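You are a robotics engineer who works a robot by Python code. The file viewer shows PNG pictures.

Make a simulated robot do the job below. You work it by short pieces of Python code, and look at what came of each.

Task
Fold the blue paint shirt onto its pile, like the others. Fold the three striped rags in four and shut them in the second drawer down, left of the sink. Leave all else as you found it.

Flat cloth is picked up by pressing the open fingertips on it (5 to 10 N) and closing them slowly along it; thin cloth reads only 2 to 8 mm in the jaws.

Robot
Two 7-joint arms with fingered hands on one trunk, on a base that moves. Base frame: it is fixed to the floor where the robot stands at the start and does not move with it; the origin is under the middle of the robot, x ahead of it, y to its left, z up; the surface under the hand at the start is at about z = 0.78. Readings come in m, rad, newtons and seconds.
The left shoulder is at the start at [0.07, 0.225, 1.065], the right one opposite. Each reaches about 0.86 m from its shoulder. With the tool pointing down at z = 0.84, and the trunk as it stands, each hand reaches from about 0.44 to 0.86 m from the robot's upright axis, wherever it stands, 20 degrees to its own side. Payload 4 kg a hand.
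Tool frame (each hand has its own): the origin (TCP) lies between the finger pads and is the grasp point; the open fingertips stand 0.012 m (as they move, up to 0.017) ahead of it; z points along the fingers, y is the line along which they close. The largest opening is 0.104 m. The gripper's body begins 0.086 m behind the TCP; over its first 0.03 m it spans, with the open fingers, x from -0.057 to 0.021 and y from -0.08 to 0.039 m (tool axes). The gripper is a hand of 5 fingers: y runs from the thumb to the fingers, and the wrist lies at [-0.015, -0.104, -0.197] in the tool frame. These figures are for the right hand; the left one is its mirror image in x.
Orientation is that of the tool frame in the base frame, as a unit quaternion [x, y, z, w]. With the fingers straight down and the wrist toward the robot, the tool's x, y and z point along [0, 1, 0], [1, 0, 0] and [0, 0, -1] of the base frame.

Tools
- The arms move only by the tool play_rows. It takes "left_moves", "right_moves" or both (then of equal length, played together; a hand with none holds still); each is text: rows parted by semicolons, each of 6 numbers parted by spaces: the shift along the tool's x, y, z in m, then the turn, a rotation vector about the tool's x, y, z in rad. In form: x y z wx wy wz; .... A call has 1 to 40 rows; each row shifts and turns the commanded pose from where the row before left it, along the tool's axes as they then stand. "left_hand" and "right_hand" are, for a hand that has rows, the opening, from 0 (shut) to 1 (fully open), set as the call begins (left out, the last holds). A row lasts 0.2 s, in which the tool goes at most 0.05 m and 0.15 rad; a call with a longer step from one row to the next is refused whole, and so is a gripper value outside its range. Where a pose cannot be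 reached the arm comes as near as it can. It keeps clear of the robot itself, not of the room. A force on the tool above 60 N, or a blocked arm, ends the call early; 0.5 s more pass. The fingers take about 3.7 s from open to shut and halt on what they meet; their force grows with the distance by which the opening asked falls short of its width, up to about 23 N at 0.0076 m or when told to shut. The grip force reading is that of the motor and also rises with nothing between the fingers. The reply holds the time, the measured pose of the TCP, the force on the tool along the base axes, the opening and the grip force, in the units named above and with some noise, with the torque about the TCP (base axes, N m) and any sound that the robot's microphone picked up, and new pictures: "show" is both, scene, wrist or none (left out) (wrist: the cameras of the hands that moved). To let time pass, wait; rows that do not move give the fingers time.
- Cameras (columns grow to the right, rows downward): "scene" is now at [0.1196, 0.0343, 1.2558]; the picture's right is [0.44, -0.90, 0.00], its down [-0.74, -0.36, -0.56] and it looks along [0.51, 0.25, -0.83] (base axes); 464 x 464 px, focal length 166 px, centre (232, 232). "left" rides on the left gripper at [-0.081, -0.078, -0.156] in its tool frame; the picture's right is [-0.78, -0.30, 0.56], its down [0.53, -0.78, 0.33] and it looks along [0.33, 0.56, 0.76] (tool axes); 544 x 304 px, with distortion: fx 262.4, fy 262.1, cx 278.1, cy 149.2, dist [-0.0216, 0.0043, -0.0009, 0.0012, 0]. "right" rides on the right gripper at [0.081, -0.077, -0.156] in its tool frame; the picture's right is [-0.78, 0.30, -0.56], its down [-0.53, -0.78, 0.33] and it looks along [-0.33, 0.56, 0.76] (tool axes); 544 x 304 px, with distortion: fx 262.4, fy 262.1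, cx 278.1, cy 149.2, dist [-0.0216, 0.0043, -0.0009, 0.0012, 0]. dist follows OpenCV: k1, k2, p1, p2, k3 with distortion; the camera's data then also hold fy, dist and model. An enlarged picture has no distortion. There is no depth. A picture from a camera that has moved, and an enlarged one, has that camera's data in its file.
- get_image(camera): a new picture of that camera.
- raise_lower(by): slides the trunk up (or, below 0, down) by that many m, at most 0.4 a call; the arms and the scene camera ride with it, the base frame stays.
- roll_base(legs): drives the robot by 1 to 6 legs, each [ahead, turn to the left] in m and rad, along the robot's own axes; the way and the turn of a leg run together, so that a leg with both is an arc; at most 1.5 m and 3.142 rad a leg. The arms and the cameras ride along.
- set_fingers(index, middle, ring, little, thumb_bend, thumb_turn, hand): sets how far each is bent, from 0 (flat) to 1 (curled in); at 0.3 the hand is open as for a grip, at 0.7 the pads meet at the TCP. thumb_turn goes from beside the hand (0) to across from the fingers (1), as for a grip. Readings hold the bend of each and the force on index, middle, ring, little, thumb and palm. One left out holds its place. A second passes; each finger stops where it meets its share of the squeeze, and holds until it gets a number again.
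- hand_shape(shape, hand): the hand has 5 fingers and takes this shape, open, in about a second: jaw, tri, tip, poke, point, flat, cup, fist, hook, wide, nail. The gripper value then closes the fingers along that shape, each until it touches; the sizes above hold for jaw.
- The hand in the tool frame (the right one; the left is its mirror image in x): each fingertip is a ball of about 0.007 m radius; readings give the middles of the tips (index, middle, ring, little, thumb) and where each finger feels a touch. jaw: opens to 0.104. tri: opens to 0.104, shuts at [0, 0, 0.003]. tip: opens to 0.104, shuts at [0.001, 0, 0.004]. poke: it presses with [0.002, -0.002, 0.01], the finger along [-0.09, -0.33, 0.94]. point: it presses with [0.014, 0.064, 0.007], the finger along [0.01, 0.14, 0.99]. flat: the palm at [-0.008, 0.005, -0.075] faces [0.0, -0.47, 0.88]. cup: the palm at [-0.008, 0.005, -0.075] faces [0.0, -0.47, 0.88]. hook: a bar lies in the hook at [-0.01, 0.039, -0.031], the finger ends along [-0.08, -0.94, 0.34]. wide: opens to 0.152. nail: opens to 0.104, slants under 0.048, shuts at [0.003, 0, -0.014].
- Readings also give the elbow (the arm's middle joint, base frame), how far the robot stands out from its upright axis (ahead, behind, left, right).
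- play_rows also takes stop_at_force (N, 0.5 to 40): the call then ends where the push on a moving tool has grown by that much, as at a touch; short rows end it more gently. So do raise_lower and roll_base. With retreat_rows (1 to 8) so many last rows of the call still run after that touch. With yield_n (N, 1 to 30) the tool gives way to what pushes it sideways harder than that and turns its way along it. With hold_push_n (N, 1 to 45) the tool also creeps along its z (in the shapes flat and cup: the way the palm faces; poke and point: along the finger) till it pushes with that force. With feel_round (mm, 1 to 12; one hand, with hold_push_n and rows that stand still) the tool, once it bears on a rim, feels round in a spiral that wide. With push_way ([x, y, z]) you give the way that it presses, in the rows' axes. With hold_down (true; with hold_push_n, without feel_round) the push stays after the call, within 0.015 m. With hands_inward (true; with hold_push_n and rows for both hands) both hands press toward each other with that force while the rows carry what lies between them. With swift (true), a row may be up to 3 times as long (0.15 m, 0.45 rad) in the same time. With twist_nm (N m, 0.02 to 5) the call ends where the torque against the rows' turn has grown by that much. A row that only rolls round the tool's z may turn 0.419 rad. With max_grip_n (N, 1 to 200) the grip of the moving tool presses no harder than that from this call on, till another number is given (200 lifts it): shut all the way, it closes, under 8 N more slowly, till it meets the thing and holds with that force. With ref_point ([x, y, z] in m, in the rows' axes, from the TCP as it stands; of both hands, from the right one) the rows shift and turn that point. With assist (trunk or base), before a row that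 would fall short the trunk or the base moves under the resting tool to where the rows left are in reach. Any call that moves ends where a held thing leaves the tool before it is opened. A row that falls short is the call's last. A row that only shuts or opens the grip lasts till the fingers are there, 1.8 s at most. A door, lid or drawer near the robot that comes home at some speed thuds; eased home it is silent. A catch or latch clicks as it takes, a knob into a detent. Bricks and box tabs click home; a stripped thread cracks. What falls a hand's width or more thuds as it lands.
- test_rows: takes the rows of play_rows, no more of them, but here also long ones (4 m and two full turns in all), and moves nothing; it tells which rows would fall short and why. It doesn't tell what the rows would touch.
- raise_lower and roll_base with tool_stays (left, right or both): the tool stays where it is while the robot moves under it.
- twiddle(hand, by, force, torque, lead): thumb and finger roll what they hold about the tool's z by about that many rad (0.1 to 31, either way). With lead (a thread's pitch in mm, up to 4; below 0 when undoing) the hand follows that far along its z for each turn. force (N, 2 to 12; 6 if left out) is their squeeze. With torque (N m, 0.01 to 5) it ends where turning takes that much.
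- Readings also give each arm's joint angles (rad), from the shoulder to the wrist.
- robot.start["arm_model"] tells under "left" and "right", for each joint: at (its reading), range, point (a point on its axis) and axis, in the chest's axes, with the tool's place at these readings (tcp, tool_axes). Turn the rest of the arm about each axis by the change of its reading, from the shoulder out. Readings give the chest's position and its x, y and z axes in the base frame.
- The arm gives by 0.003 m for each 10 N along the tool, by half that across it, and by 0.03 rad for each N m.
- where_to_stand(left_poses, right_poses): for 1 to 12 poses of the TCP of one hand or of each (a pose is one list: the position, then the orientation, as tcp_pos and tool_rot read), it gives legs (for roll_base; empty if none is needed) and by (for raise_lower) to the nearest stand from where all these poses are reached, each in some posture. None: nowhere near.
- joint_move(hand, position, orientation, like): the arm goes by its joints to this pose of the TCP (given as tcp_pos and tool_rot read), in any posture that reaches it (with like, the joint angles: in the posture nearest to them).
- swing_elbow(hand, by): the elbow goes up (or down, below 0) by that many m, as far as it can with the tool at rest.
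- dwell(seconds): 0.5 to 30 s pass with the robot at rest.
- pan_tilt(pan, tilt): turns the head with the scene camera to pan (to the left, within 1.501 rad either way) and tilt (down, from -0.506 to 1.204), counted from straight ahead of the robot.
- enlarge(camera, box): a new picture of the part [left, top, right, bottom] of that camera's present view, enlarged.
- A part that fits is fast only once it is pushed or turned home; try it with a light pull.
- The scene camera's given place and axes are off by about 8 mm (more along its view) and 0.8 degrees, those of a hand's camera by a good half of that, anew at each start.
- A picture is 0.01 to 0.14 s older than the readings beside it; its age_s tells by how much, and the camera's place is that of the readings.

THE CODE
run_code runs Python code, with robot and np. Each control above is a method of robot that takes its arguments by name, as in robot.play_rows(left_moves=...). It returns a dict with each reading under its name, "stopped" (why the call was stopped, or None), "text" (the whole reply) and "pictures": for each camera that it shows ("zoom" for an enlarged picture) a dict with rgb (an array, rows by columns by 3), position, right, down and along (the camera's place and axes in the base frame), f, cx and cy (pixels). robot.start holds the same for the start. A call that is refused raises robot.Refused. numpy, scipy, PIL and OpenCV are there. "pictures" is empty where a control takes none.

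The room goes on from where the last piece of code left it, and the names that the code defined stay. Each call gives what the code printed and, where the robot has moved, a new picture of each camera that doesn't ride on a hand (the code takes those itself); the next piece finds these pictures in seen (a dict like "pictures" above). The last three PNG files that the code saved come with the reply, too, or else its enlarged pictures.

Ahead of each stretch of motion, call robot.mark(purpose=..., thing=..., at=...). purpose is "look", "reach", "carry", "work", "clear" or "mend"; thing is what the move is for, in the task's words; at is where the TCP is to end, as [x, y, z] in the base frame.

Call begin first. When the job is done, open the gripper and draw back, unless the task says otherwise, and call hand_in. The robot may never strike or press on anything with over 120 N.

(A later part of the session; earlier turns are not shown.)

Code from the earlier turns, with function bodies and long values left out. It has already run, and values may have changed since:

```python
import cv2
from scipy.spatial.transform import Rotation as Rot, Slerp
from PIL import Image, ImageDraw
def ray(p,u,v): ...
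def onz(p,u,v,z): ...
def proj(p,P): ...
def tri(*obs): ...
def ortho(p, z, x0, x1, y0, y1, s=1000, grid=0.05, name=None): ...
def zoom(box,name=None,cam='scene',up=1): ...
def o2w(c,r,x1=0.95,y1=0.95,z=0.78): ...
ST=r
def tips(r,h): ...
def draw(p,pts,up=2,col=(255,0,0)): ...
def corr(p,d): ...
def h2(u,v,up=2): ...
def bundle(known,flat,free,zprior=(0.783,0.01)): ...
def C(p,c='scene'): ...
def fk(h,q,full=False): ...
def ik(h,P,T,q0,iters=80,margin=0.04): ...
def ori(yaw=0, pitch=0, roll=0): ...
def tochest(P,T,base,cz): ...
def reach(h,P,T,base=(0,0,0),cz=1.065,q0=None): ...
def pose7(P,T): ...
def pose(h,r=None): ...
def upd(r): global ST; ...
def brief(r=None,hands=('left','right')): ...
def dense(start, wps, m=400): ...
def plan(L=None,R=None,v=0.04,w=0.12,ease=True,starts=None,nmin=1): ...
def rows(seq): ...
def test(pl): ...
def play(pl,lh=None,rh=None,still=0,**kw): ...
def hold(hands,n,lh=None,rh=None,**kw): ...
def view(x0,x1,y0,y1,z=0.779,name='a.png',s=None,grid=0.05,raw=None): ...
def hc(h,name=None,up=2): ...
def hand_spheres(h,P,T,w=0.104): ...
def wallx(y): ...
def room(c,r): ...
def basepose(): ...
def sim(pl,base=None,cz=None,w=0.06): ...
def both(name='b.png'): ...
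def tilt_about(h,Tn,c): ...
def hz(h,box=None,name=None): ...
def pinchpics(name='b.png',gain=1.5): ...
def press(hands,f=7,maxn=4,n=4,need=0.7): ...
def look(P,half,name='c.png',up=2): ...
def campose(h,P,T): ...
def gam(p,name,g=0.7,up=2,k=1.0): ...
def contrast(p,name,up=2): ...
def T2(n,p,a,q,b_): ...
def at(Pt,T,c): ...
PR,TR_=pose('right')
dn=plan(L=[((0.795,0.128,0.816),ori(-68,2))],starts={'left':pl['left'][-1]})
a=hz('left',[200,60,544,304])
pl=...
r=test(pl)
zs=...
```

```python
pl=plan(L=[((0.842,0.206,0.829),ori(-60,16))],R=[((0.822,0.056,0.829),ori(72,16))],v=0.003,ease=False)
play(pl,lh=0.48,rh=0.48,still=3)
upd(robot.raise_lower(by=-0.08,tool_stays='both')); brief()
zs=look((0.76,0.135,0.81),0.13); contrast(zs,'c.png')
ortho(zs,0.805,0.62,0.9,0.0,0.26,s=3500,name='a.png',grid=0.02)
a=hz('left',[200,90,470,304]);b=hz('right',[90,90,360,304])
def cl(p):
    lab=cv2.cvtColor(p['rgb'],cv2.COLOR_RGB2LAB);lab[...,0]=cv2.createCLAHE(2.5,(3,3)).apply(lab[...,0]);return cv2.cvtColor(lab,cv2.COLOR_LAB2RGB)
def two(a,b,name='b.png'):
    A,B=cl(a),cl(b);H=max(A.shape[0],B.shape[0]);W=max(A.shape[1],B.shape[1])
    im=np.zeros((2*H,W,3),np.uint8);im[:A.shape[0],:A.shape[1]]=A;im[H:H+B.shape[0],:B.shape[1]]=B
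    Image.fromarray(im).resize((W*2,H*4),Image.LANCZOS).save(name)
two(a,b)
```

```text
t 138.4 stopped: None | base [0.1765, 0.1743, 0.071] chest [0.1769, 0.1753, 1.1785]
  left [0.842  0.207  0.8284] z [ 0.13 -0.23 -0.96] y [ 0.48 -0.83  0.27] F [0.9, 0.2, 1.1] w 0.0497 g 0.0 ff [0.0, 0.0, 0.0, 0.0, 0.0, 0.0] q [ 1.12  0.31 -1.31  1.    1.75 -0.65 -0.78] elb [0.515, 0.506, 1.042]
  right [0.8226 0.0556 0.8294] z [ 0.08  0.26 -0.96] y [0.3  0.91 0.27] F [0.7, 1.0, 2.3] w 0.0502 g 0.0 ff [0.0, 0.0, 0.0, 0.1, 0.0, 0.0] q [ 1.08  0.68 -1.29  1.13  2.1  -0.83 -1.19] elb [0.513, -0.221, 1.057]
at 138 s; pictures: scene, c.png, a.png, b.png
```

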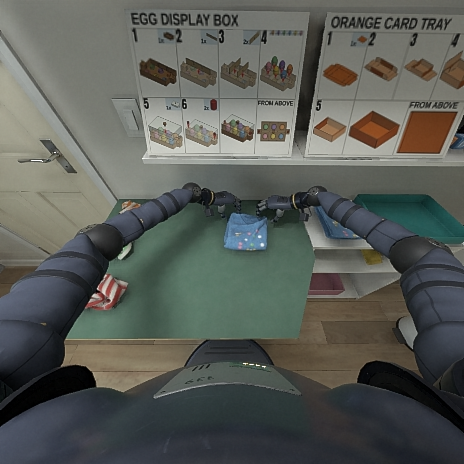

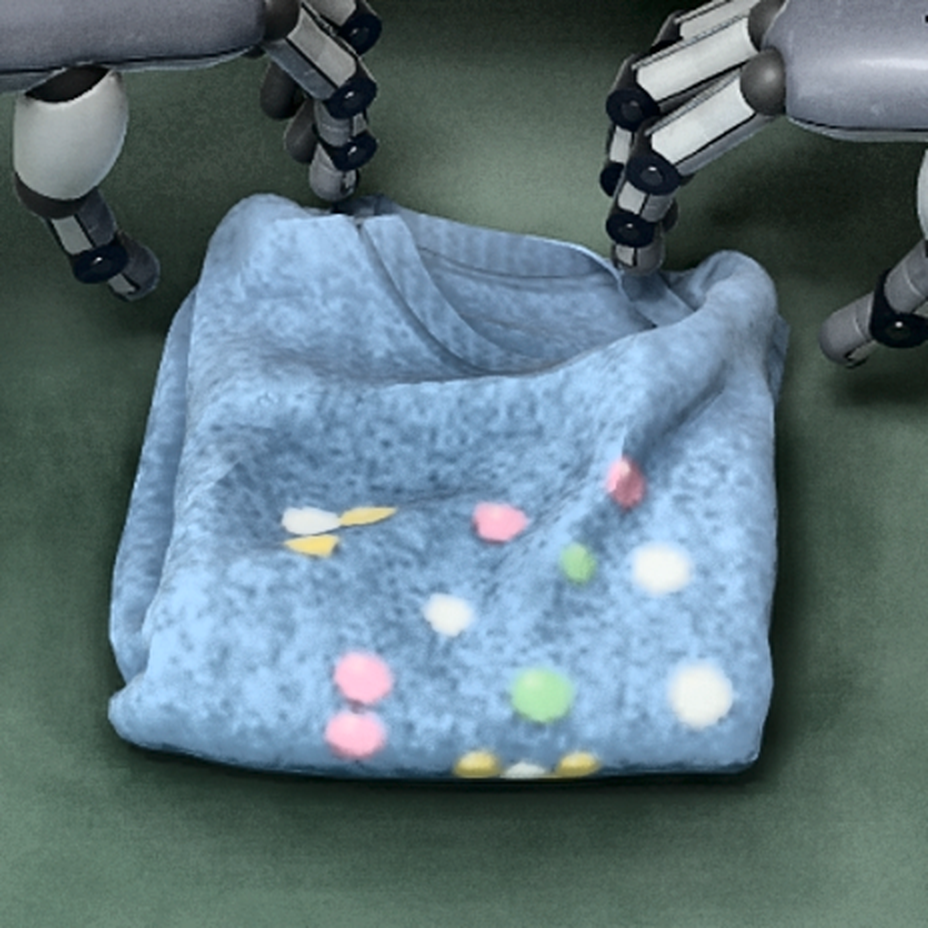

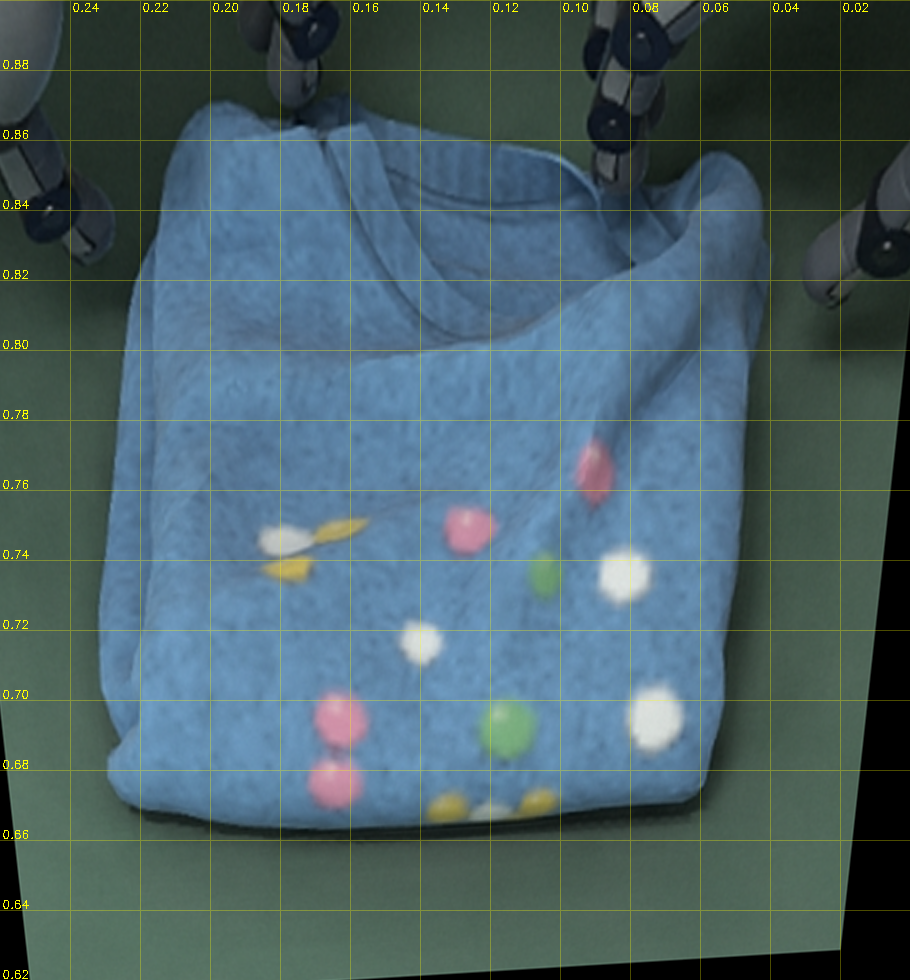

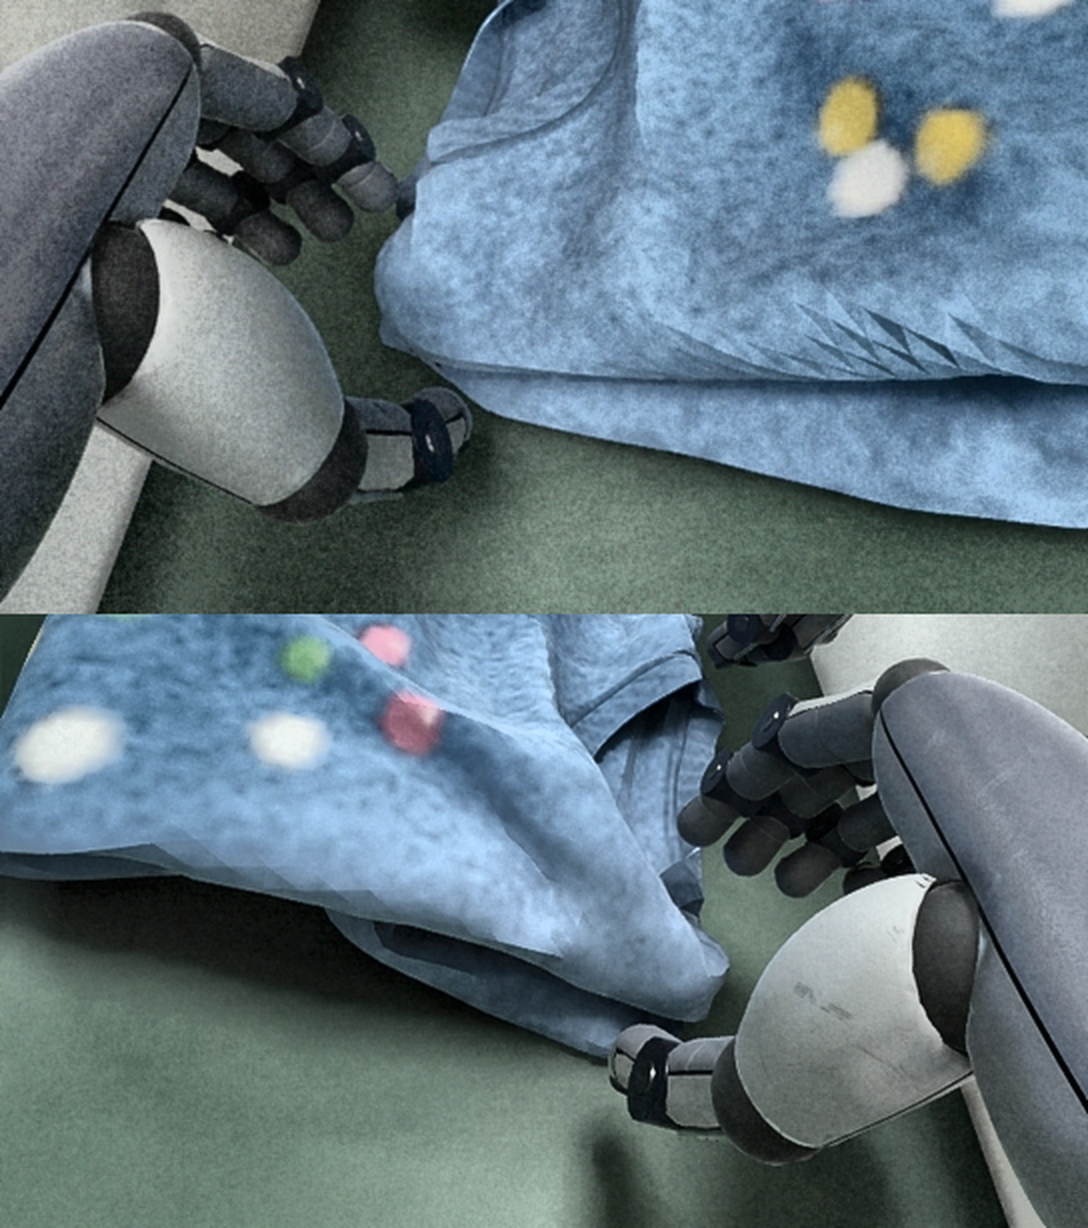

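```python
robot.mark(purpose='reach',thing='blue paint shirt',at=[0.826,0.075,0.798])
print('hem right edge',onz(b,*h2(610,1058-614),0.784),onz(b,*h2(420,985-614),0.784),onz(b,*h2(703,850-614),0.79),'left',onz(a,*h2(490,412),0.786),onz(a,*h2(760,470),0.786))
pl=plan(R=[((0.824,0.062,0.842),ori(55,6)),((0.827,0.074,0.842),ori(24,-9)),((0.827,0.075,0.803),ori(22,-11))],v=0.025,w=0.13)
sim(pl,w=0.05);r=test(pl)
```

```text
hem right edge [0.8252 0.0382 0.784 ] [0.7706 0.0506 0.784 ] [0.8651 0.1149 0.79  ] left [0.836  0.2202 0.786 ] [0.7697 0.2267 0.786 ]
right err 0.0002 at 6/11 {'wall': (0.095, 11, 5), 'shelf': (-0.005, 8, 11), 'tips': (0.004, 11, 0), 'table': (0.034, 11, 4)} q end [ 1.4   0.5  -1.81  1.25  1.26 -0.83  0.6 ]
hands apart 0.043 at row 6 (4,4)
11 rows; test: every row is in reach
right fingertips at the last pose, as now bent (base frame): [[0.853, 0.092, 0.793], [0.859, 0.077, 0.793], [0.867, 0.062, 0.796], [0.876, 0.05, 0.808], [0.796, 0.063, 0.806]]
at 138 s; pictures: scene
```

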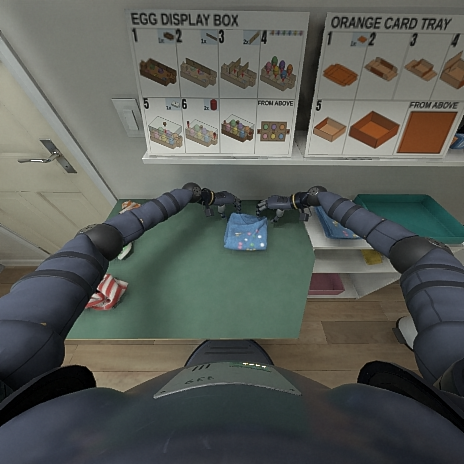

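```python
zw=C(zoom([262,140,352,230],'c.png',up=2))
P,T=pose('right');W=P+T@np.array([-0.015,-0.104,-0.197]);print(W,proj(zw,W)*2,'px per m',2*zw['f']/np.dot(W-zw['position'],zw['along']))
for z in (1.09,1.10,1.11,1.12,1.13): print(z,proj(zw,[wallx(0.0)-0.208,0.0,z])*2)
```

```text
[ 0.7896 -0.0953  0.9906] [[561.1668 580.3108]] px per m 2906.169966797284
1.09 [[373.8239 297.1773]]
1.1 [[384.8896 266.5192]]
1.11 [[396.3061 234.8891]]
1.12 [[408.0904 202.2399]]
1.13 [[420.2606 168.5217]]
at 138 s; pictures: c.png
```

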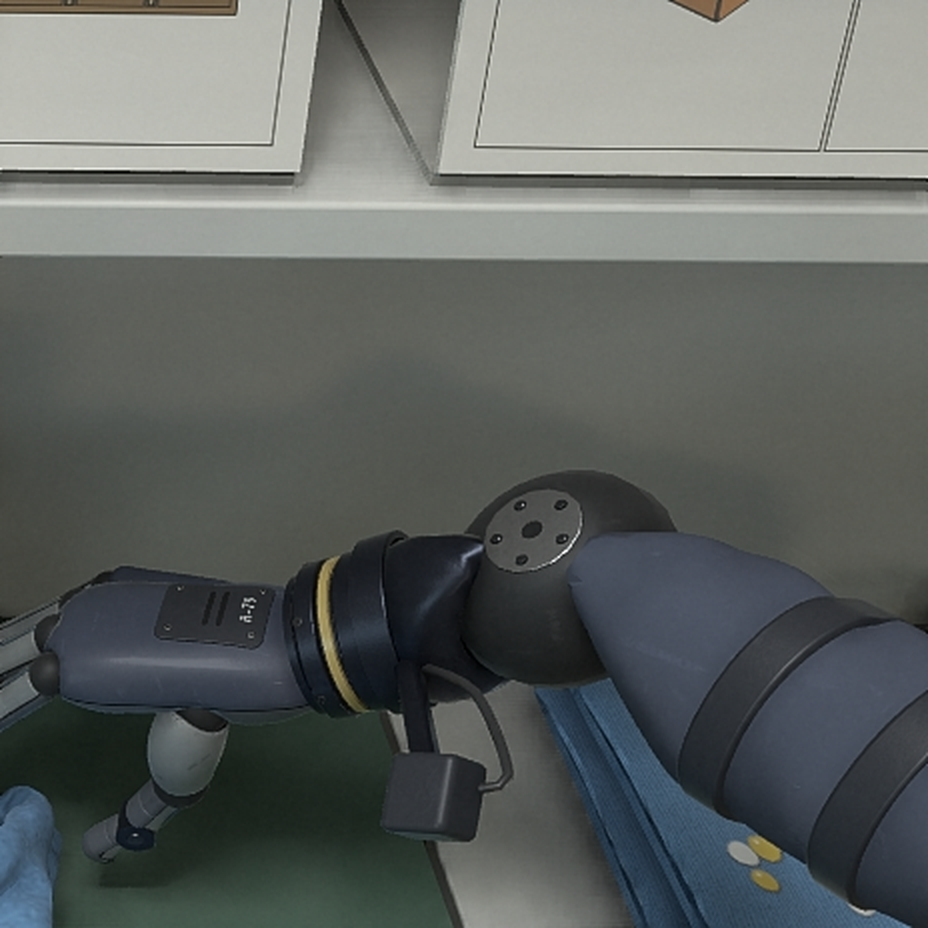

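```python
def hand_spheres(h,P,T,w=0.104):
    m=1 if h=='right' else -1
    o=w/2+0.007
    S=[((0.006,o,0.004),.008),((-0.028,o,0.001),.008),((-0.043,o,-0.018),.008),((0,-o,0.004),.009),((0.006,o*.5+.03,-0.035),.013),((-0.04,o*.5+.03,-0.04),.013),
       ((0.0,0.025,-0.09),.022),((-0.04,0.025,-0.09),.021),((0,-0.052,-0.06),.018),((-0.015,-0.03,-0.115),.036),((-0.015,-0.07,-0.155),.037),((-0.015,-0.104,-0.197),.043),((0.086,-0.085,-0.168),.029)]
    return [(P+T@(np.array(c)*[m,1,1]),r) for c,r in S]
def sim(pl,base=None,cz=None,w=0.06,quiet=False):
    base=base or basepose();cz=cz or ST['chest position'][2]
    Rz=Rot.from_euler('z',base[2]).as_matrix();o=np.array([base[0],base[1],cz]);SP={};ok=True
    for h,s in pl.items():
        q=np.array(ST[h+'_joint angles']);es=[];mn={};SP[h]=[]
        for i,(P,T) in enumerate(s):
            q,e=reach(h,P,T,base,cz,q);es.append(e)
            pts=fk(h,q,True)[2]@Rz.T+o
            arm=[(pts[3]+(pts[5]-pts[3])*a,0.048) for a in (0,.33,.66)]
            hs=hand_spheres(h,P,T,w);SP[h].append(hs+arm)
            for j,(c,r) in enumerate(hs+arm):
                for k,d in room(c,r).items():
                    if k=='table' and j<4: k='tips'
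                    if k not in mn or d<mn[k][0]: mn[k]=(round(float(d),3),i,j)
        if not quiet: print(h,'err %.4f at %d/%d'%(max(es),np.argmax(es),len(s)-1),mn,'q end',np.round(q,2))
        ok&=all(v[0]>(0.008 if k!='tips' else -0.006) for k,v in mn.items())
    for h in ('left','right'):
        if h not in SP: SP[h]=[hand_spheres(h,*pose(h),w)]*len(list(SP.values())[0])
    best=min((np.linalg.norm(c1-c2)-r1-r2,i,j,k) for i,(a,b) in enumerate(zip(SP['left'],SP['right'])) for j,(c1,r1) in enumerate(a) for k,(c2,r2) in enumerate(b))
    if not quiet: print('hands apart %.3f at row %d (%d,%d)'%best)
    return ok and best[0]>0.004
def check(pl,w=0.05):
    ok=sim(pl,w=w)
    n=len(list(pl.values())[0])-1
    k=1 if n<=40 else int(np.ceil(n/39))
    r=robot.test_rows(**{h+'_moves':'; '.join(rows(s if k==1 else s[:-1:k]+[s[-1]])) for h,s in pl.items()})
    t=[l for l in r['text'].split('\n') if 'fingertips at' not in l]; print(n,'rows:',t)
    good=ok and 'every row' in r['text']
    if not good: print('NOT PLAYED')
    return good
pl=plan(R=[((0.824,0.060,0.838),ori(55,6)),((0.832,0.071,0.836),ori(24,-9)),((0.832,0.071,0.803),ori(22,-11))],v=0.025,w=0.13)
if check(pl):
    play(pl,rh=0.5); press(['right']); brief(hands=['right'])
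    print(ST['right_wrist_torque'],tips(ST,'right'))
    b=hz('right',[150,110,400,304]);contrast(b,'b.png')
    a=hz('left',[230,0,480,200]);contrast(a,'a.png')
```

```text
right err 0.0002 at 10/10 {'wall': (0.091, 8, 5), 'shelf': (0.014, 8, 11), 'tips': (0.004, 10, 0), 'table': (0.035, 10, 4)} q end [ 1.4   0.5  -1.81  1.23  1.28 -0.82  0.57]
hands apart 0.048 at row 5 (4,4)
10 rows: ['every row is in reach']
t 143.2 stopped: None | base [0.1764, 0.1743, 0.071] chest [0.1759, 0.1757, 1.1782]
  right [0.8309 0.0722 0.7985] z [-0.17 -0.06 -0.98] y [ 0.91  0.37 -0.18] F [-0.6, 1.2, 8.0] w 0.0516 g 0.0 ff [5.1, 0.0, 0.1, 0.0, 0.0, 0.0] q [ 1.38  0.5  -1.79  1.22  1.27 -0.81  0.56] elb [0.562, -0.167, 1.118]
  >> ["right joints allow a turn about the tool's z of: [1.745, -1.047]"]
[-0.07, -0.22, -0.07] [[0.8568 0.0887 0.7889]
 [0.865  0.0747 0.7882]
 [0.8722 0.0601 0.7925]
 [0.881  0.0463 0.8039]
 [0.7997 0.0589 0.8027]]
at 144 s; pictures: scene, b.png, a.png
```

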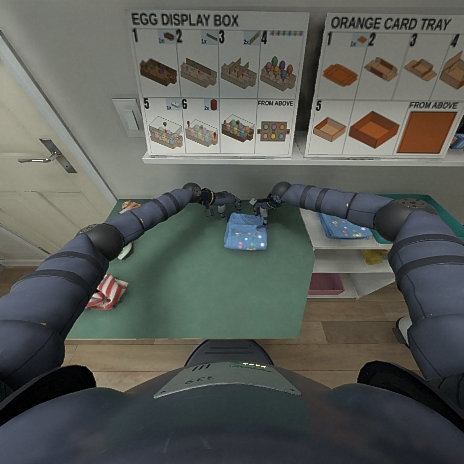

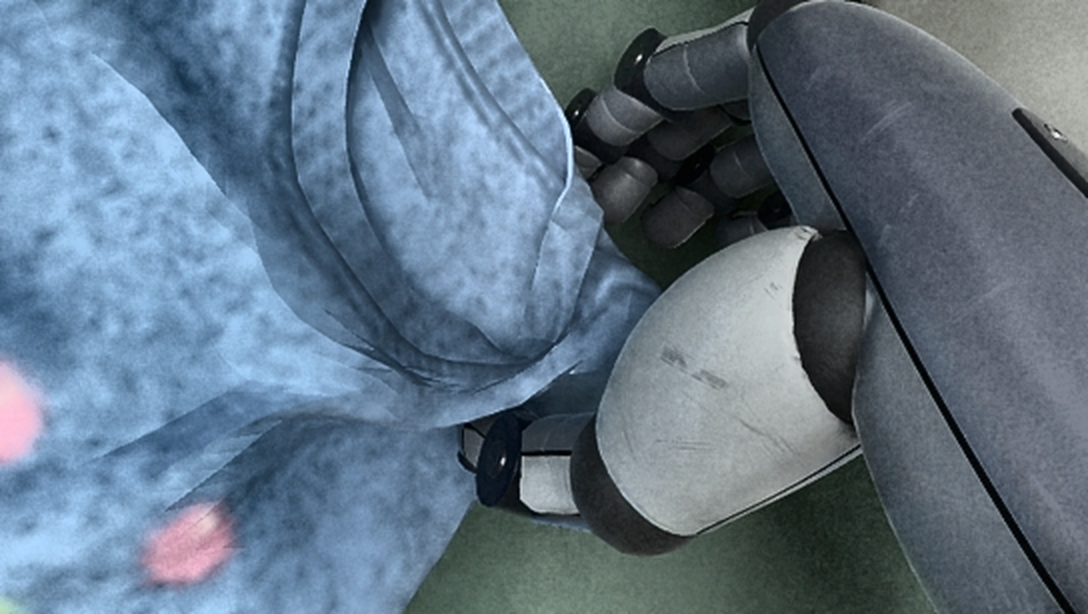

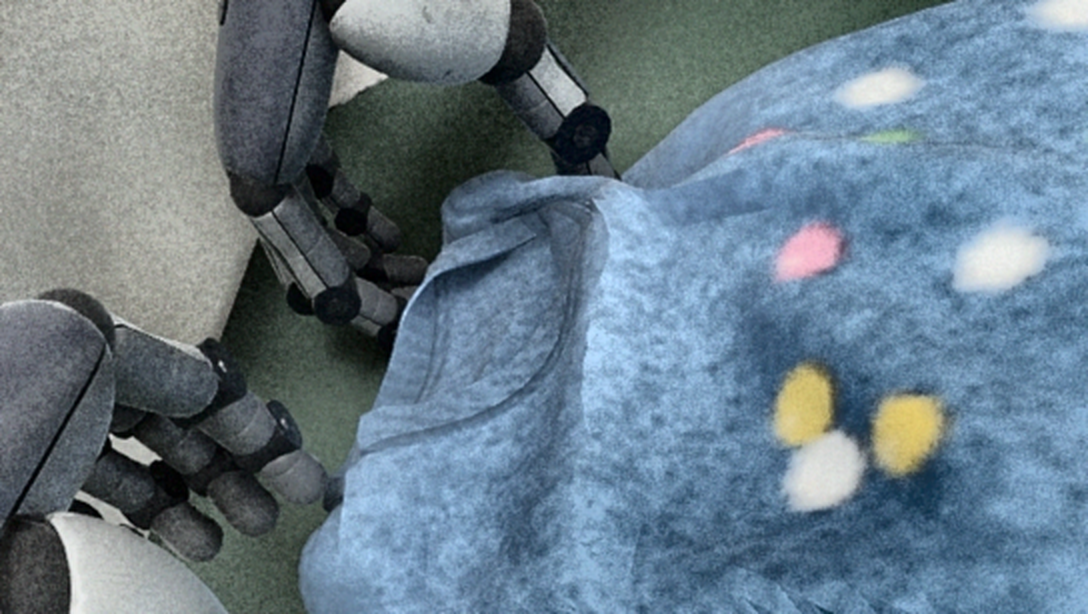

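```python
def scoop(h,yaw,p1,fixed,y0,y1=0.009,n=9,sink=0.002,roll=0):
    # close while one digit stays put ('thumb' or 'fingers') and the pitch goes to p1
    P,T=pose(h);sg=-1 if fixed=='thumb' else 1
    p0=np.degrees(np.arcsin(T[2,1]));F=P+T@np.array([0,sg*y0,0.0035]);seq=[(P,T)]
    for k in range(1,n+1):
        s_=k/n;Tn=ori(yaw,p0+(p1-p0)*s_**1.5,roll)
        seq.append((F-[0,0,sink*s_]-Tn@np.array([0,sg*(y0+(y1-y0)*s_),0.0035]),Tn))
    return {h:seq}
robot.mark(purpose='work',thing='blue paint shirt',at=[0.807,0.062,0.80])
pl=scoop('right',22,-22,'thumb',0.034,sink=0.003)
if check(pl,w=0.0):
    play(pl,rh=0,still=3); brief(hands=['right']);print(ST['right_fingertips'],tips(ST,'right'))
    b=hz('right',[150,110,400,304]);contrast(b,'b.png')
    a=hz('left',[230,0,480,200]);contrast(a,'a.png')
```

```text
right err 0.0002 at 3/9 {'wall': (0.095, 0, 7), 'shelf': (0.035, 9, 11), 'tips': (0.003, 9, 0), 'table': (0.024, 9, 4)} q end [ 1.4   0.45 -1.79  1.13  1.43 -1.    0.44]
hands apart 0.065 at row 1 (4,6)
9 rows: ['every row is in reach']
t 146.1 stopped: None | base [0.1764, 0.1743, 0.069] chest [0.1765, 0.1753, 1.1782]
  right [0.8078 0.0613 0.7959] z [-0.35 -0.15 -0.92] y [ 0.86  0.35 -0.38] F [1.0, -0.3, 4.6] w 0.0 g 22.8 ff [0.0, 0.0, 0.0, 0.1, 0.0, 0.0] q [ 1.39  0.44 -1.78  1.13  1.43 -1.01  0.43] elb [0.569, -0.149, 1.119]
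  >> ["right joints allow a turn about the tool's z of: [1.571, -0.873]"]
[[0.0073, 0.0075, 0.0046], [-0.0119, 0.0053, 0.0052], [-0.0282, 0.0001, 0.0008], [-0.0436, 0.0026, -0.012], [0.0009, -0.0136, 0.0035]] [[0.8098 0.07   0.7888]
 [0.815  0.0514 0.7891]
 [0.8183 0.0351 0.7952]
 [0.8308 0.0236 0.8062]
 [0.7946 0.0569 0.7979]]
at 146 s; pictures: scene, b.png, a.png
```

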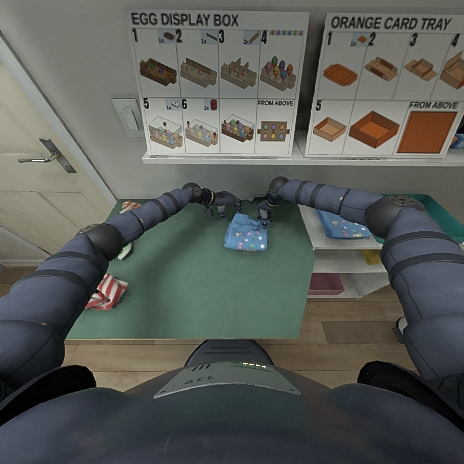

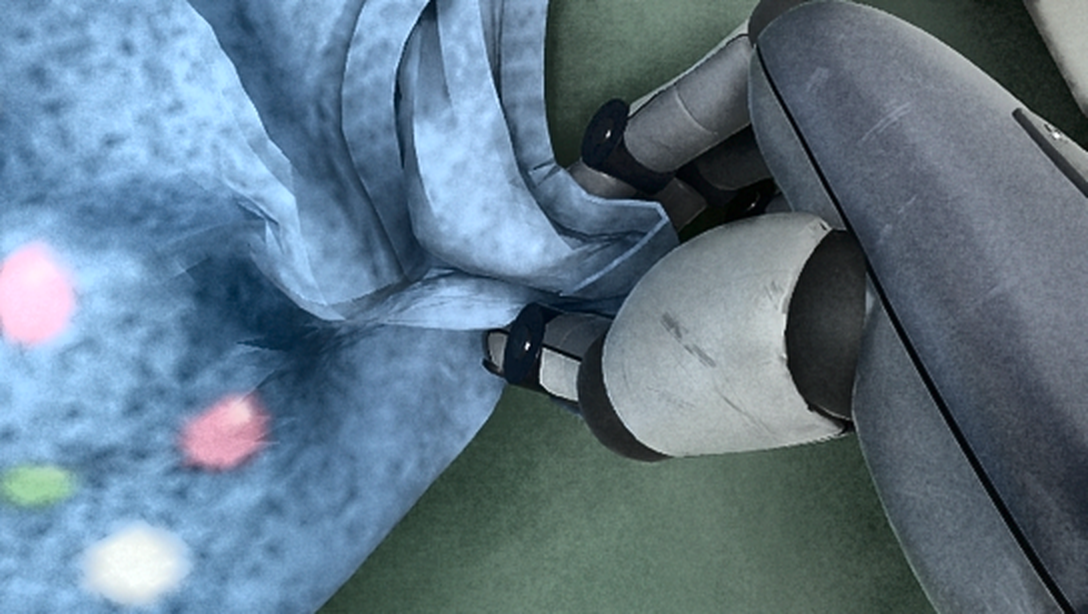

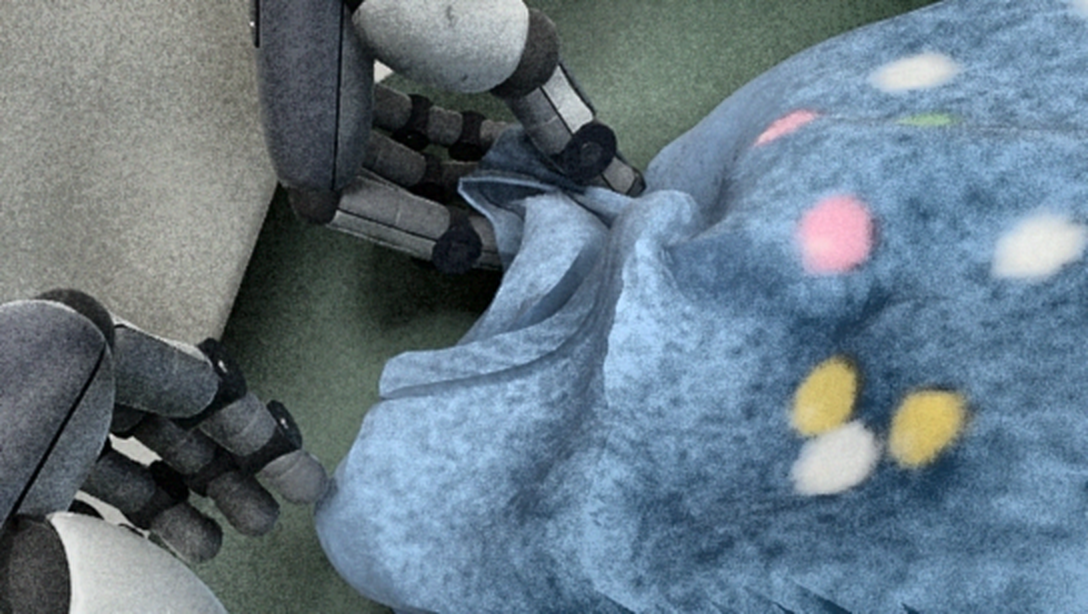

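```python
pl=plan(R=[((0.803,0.059,0.808),ori(24,-8)),((0.800,0.056,0.816),ori(28,15))],L=[((0.842,0.203,0.835),ori(-52,10)),((0.842,0.192,0.838),ori(-34,-7))],v=0.02,w=0.12)
if check(pl,w=0.04):
    play(pl,lh=0.5); brief()
    a=hz('left',[190,90,460,304]);b=hz('right',[120,60,400,304]);two(a,b)
    v=view(0.62,0.92,0.0,0.28,z=0.80,name='a.png')
```

```text
left err 0.0003 at 0/8 {'wall': (0.075, 8, 5), 'shelf': (0.009, 8, 11), 'tips': (0.027, 0, 3), 'table': (0.073, 0, 8)} q end [ 1.36  0.12 -1.63  0.94  1.34 -0.87  0.23]
right err 0.0003 at 2/8 {'wall': (0.103, 0, 7), 'shelf': (0.036, 1, 11), 'tips': (-0.007, 0, 0), 'table': (0.018, 0, 4)} q end [ 1.19  0.83 -1.67  1.68  0.44 -0.54  1.06]
hands apart 0.058 at row 0 (4,6)
8 rows: ['every row is in reach']
NOT PLAYED
at 147 s; pictures: scene
```

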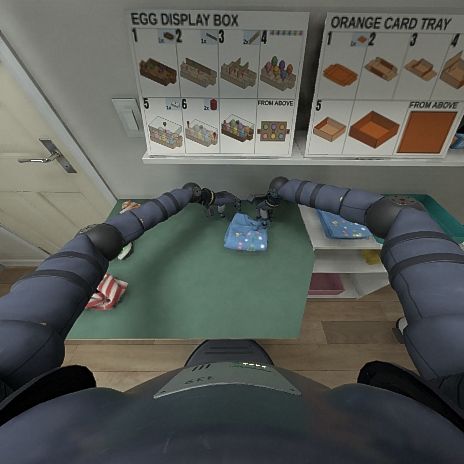

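```python
_hs=hand_spheres
def hand_spheres(h,P,T,w=0.104): return _hs(h,P,T,w[h] if isinstance(w,dict) else w)
def W(l,r): return {'left':l,'right':r}
if check(pl,w=W(0.052,0.0)):
    play(pl,lh=0.5); brief()
    a=hz('left',[190,90,460,304]);b=hz('right',[120,60,400,304]);two(a,b)
    v=view(0.62,0.92,0.0,0.28,z=0.80,name='a.png')
```

```text
left err 0.0003 at 0/8 {'wall': (0.072, 8, 5), 'shelf': (0.009, 8, 11), 'tips': (0.026, 0, 3), 'table': (0.073, 0, 8)} q end [ 1.36  0.12 -1.63  0.94  1.34 -0.87  0.23]
right err 0.0003 at 2/8 {'wall': (0.103, 0, 7), 'shelf': (0.036, 1, 11), 'tips': (0.001, 0, 0), 'table': (0.021, 0, 4)} q end [ 1.19  0.83 -1.67  1.68  0.44 -0.54  1.06]
hands apart 0.055 at row 0 (4,6)
8 rows: ['every row is in reach']
t 148.6 stopped: None | base [0.1765, 0.1743, 0.071] chest [0.177, 0.1756, 1.1788]
  left [0.8429 0.1924 0.8381] z [-0.09  0.07 -0.99] y [ 0.82 -0.55 -0.11] F [-1.6, 0.5, 0.0] w 0.0514 g 0.0 ff [0.1, 0.0, 0.0, 0.1, 0.0, 0.0] q [ 1.36  0.13 -1.63  0.95  1.32 -0.86  0.24] elb [0.552, 0.447, 1.108]
  right [0.7992 0.0563 0.8147] z [ 0.23  0.12 -0.97] y [0.85 0.45 0.26] F [0.5, -1.4, 1.1] w 0.0 g 22.7 ff [0.0, 0.0, 0.1, 0.1, 0.0, 0.0] q [ 1.18  0.83 -1.66  1.68  0.43 -0.54  1.07] elb [0.495, -0.259, 1.087]
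  >> ["left joints allow a turn about the tool's z of: [0.698, -1.396]", "right joints allow a turn about the tool's z of: [2.793, -0.524]"]
at 149 s; pictures: scene, b.png, a.png
```

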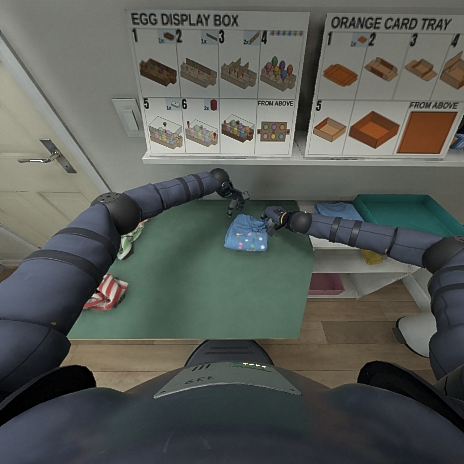

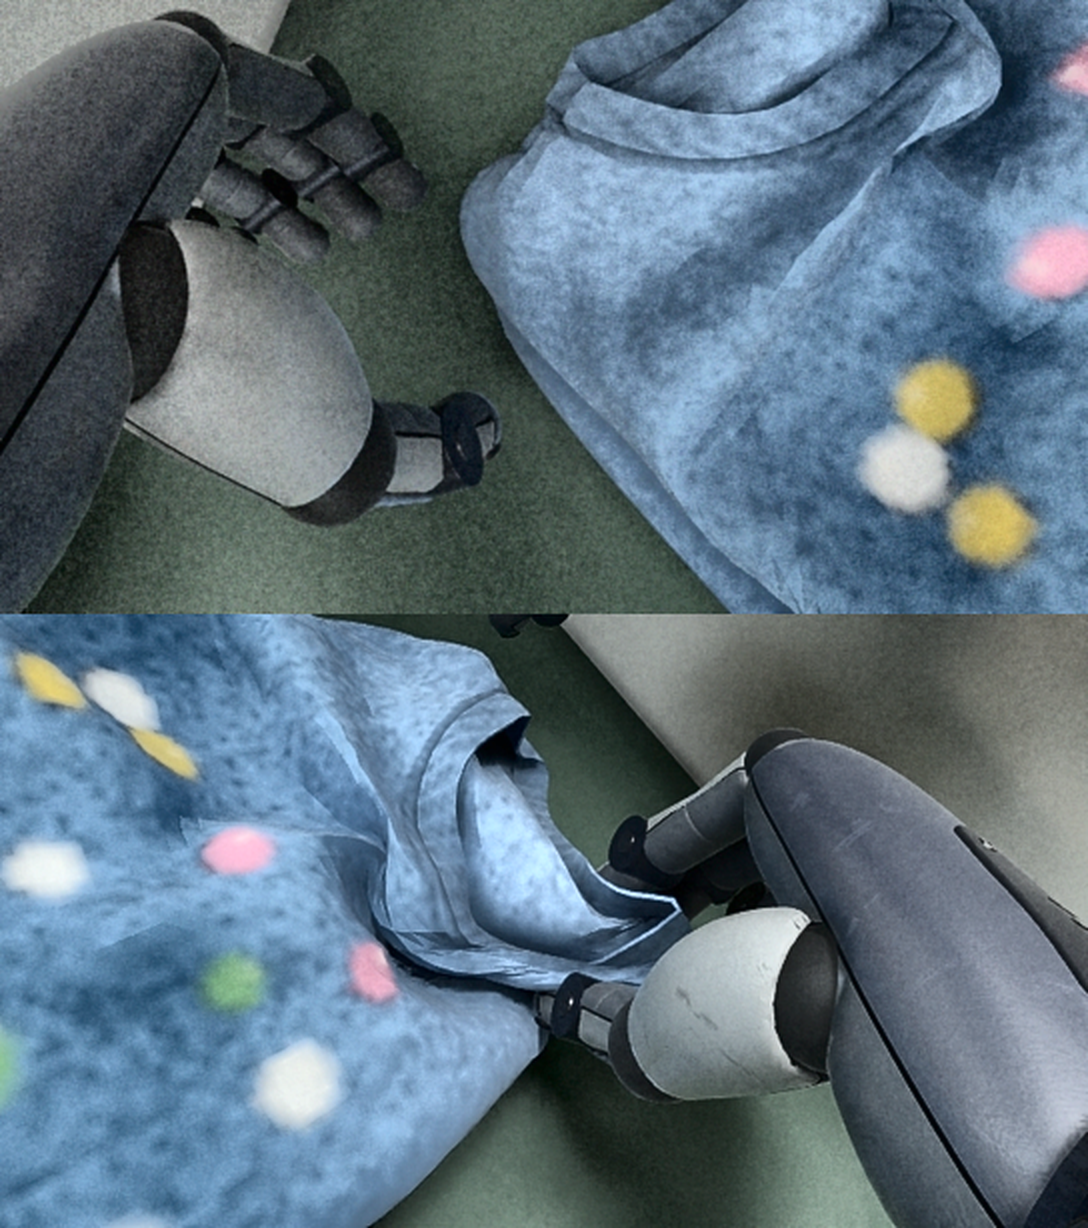

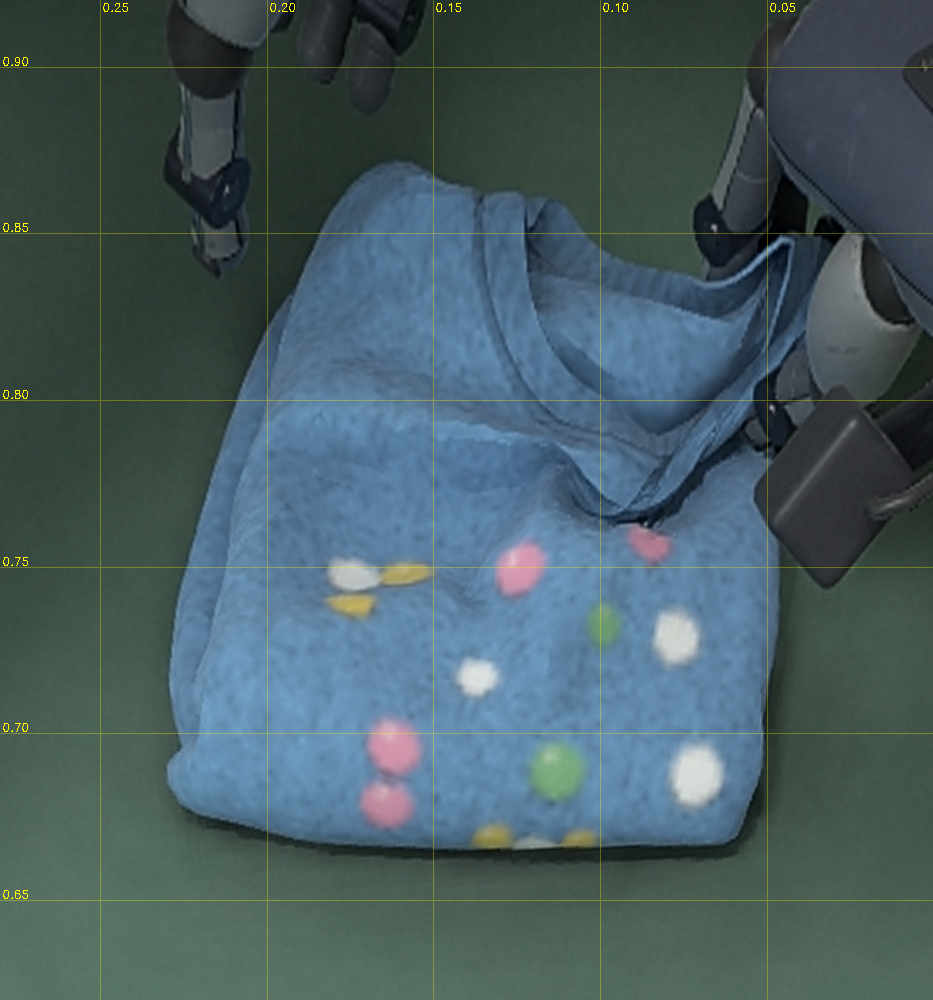

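```python
robot.mark(purpose='reach',thing='blue paint shirt',at=[0.841,0.166,0.798])
print(onz(a,*h2(465,215),0.81),onz(a,*h2(560,415),0.786),onz(a,*h2(730,612),0.786))
pl=plan(L=[((0.843,0.168,0.832),ori(-30,-9)),((0.843,0.166,0.802),ori(-28,-10))],v=0.018)
if check(pl,w=W(0.052,0.0)):
    play(pl); press(['left']); brief(hands=['left'])
    print(ST['left_wrist_torque'],tips(ST,'left'))
    a=hz('left',[190,90,460,304]);b=hz('right',[150,20,400,230]);two(a,b)
```

```text
[0.8567 0.1704 0.81  ] [0.8147 0.2088 0.786 ] [0.7583 0.2257 0.786 ]
left err 0.0003 at 5/5 {'wall': (0.072, 5, 5), 'shelf': (0.009, 1, 11), 'tips': (0.003, 5, 0), 'table': (0.034, 5, 4)} q end [ 1.31 -0.03 -1.66  0.73  1.31 -0.87  0.3 ]
hands apart 0.054 at row 5 (12,9)
5 rows: ['every row is in reach']
t 151.8 stopped: None | base [0.1765, 0.1743, 0.071] chest [0.1765, 0.1753, 1.1788]
  left [0.8419 0.1664 0.798 ] z [-0.16  0.08 -0.98] y [ 0.87 -0.47 -0.18] F [1.0, -0.2, 8.0] w 0.0516 g 0.0 ff [5.6, 0.1, 0.1, 0.0, 0.0, 0.1] q [ 1.29 -0.03 -1.64  0.72  1.3  -0.87  0.28] elb [0.549, 0.394, 1.088]
  >> ["left joints allow a turn about the tool's z of: [0.349, -0.873]"]
[0.04, 0.05, 0.19] [[0.8672 0.1457 0.7881]
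 [0.8757 0.1606 0.7886]
 [0.8845 0.1748 0.7904]
 [0.8937 0.1857 0.8028]
 [0.8123 0.1828 0.8004]]
at 152 s; pictures: scene, b.png
```

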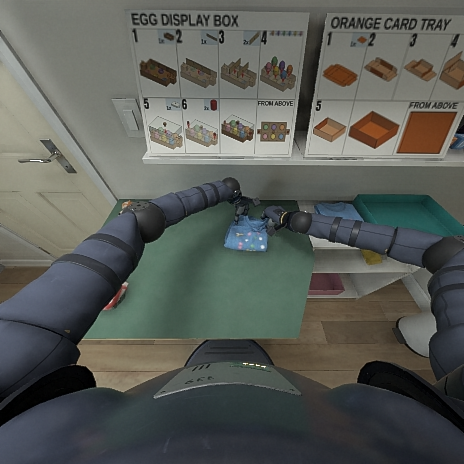

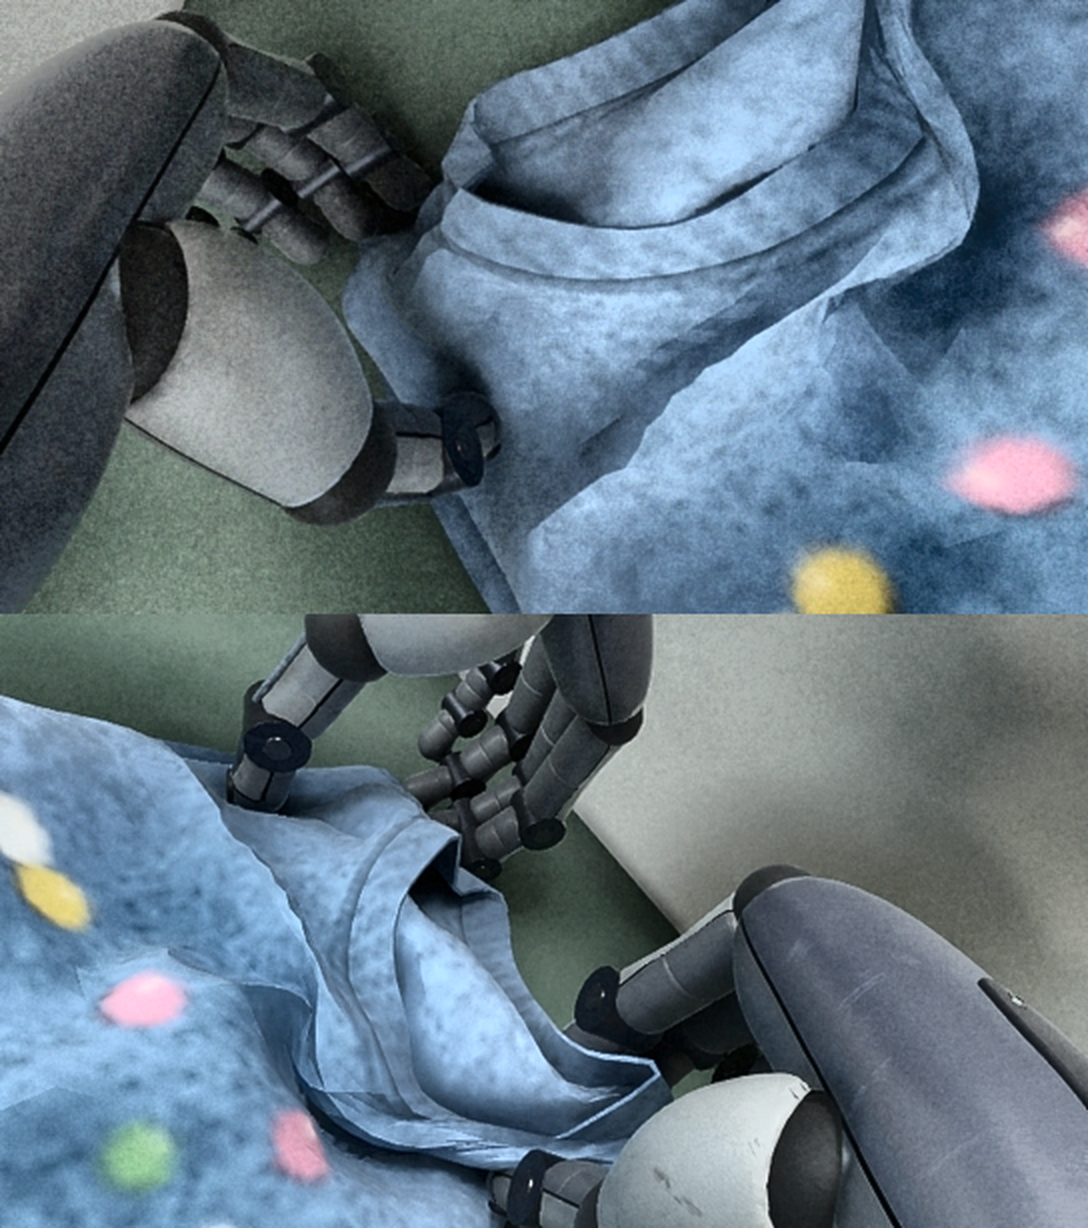

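```python
robot.mark(purpose='carry',thing='blue paint shirt',at=[0.775,0.19,0.88])
pl=scoop('left',-28,-21,'thumb',0.034,sink=0.002)
if check(pl,w=W(0.0,0.0)):
    play(pl,lh=0,still=3); brief(hands=['left']);print(ST['left_fingertips'],tips(ST,'left'))
    pl=plan(L=[((0.812,0.183,0.812),ori(-30,-6)),((0.795,0.192,0.85),ori(-30,14)),((0.765,0.197,0.895),ori(-30,26))],
            R=[((0.797,0.056,0.820),ori(28,17)),((0.783,0.058,0.85),ori(30,21)),((0.758,0.060,0.895),ori(30,26))],v=0.02,w=0.11)
    if check(pl,w=W(0.0,0.0)):
        play(pl); brief()
        a,b=both()
        zs=look((0.72,0.13,0.85),0.17); contrast(zs,'c.png')
```

```text
left err 0.0003 at 8/9 {'wall': (0.075, 0, 7), 'shelf': (0.035, 9, 15), 'tips': (0.003, 7, 0), 'table': (0.025, 9, 4)} q end [ 1.31 -0.12 -1.62  0.55  1.4  -1.07  0.16]
hands apart 0.051 at row 9 (12,6)
9 rows: ['every row is in reach']
t 154.7 stopped: None | base [0.1764, 0.1743, 0.071] chest [0.1766, 0.1752, 1.1788]
  left [0.8188 0.1776 0.7972] z [-0.32  0.17 -0.93] y [ 0.82 -0.43 -0.36] F [2.5, 0.2, 4.6] w 0.0 g 23.2 ff [0.0, 0.0, 0.0, 0.0, 0.0, 0.0] q [ 1.3  -0.12 -1.61  0.56  1.38 -1.07  0.17] elb [0.548, 0.365, 1.092]
  >> ["left joints allow a turn about the tool's z of: [0.175, -0.698]"]
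[[-0.008, 0.0063, 0.0054], [0.014, 0.0027, 0.0047], [0.0281, -0.0007, -0.0005], [0.042, 0.0017, -0.012], [-0.002, -0.0121, 0.0041]] [[0.8185 0.1687 0.7899]
 [0.826  0.1896 0.7919]
 [0.8315 0.2027 0.798 ]
 [0.8436 0.212  0.8078]
 [0.8066 0.1818 0.7978]]
left err 0.0002 at 7/10 {'wall': (0.085, 0, 7), 'shelf': (0.036, 0, 11), 'tips': (0.002, 0, 0), 'table': (0.024, 0, 4)} q end [ 1.15  0.56 -1.52  1.81  0.23 -0.75  1.15]
right err 0.0003 at 6/10 {'wall': (0.151, 0, 5), 'shelf': (0.094, 10, 7), 'tips': (0.019, 0, 3), 'table': (0.06, 0, 8)} q end [ 1.11  1.01 -1.51  2.    0.2  -0.59  1.2 ]
hands apart 0.047 at row 3 (12,12)
10 rows: ['every row is in reach']
t 157.3 stopped: None | base [0.1765, 0.1743, 0.071] chest [0.177, 0.1753, 1.1797]
  left [0.7653 0.1975 0.8934] z [ 0.38 -0.22 -0.9 ] y [ 0.78 -0.45  0.44] F [0.1, -1.9, -0.3] w 0.0 g 22.7 ff [0.0, 0.0, 0.0, 0.1, 0.0, 0.1] q [ 1.14  0.56 -1.52  1.81  0.21 -0.74  1.15] elb [0.484, 0.58, 1.059]
  right [0.7586 0.0604 0.8945] z [ 0.38  0.21 -0.9 ] y [0.78 0.45 0.43] F [2.6, 0.7, 0.6] w 0.0 g 23.0 ff [0.0, 0.1, 0.0, 0.1, 0.0, 0.0] q [ 1.12  1.   -1.53  2.    0.2  -0.6   1.2 ] elb [0.453, -0.301, 1.097]
  >> ["left joints allow a turn about the tool's z of: [5.76, -1.92]", "right joints allow a turn about the tool's z of: [2.269, -5.411]"]
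at 157 s; pictures: scene, b.png, c.png
```

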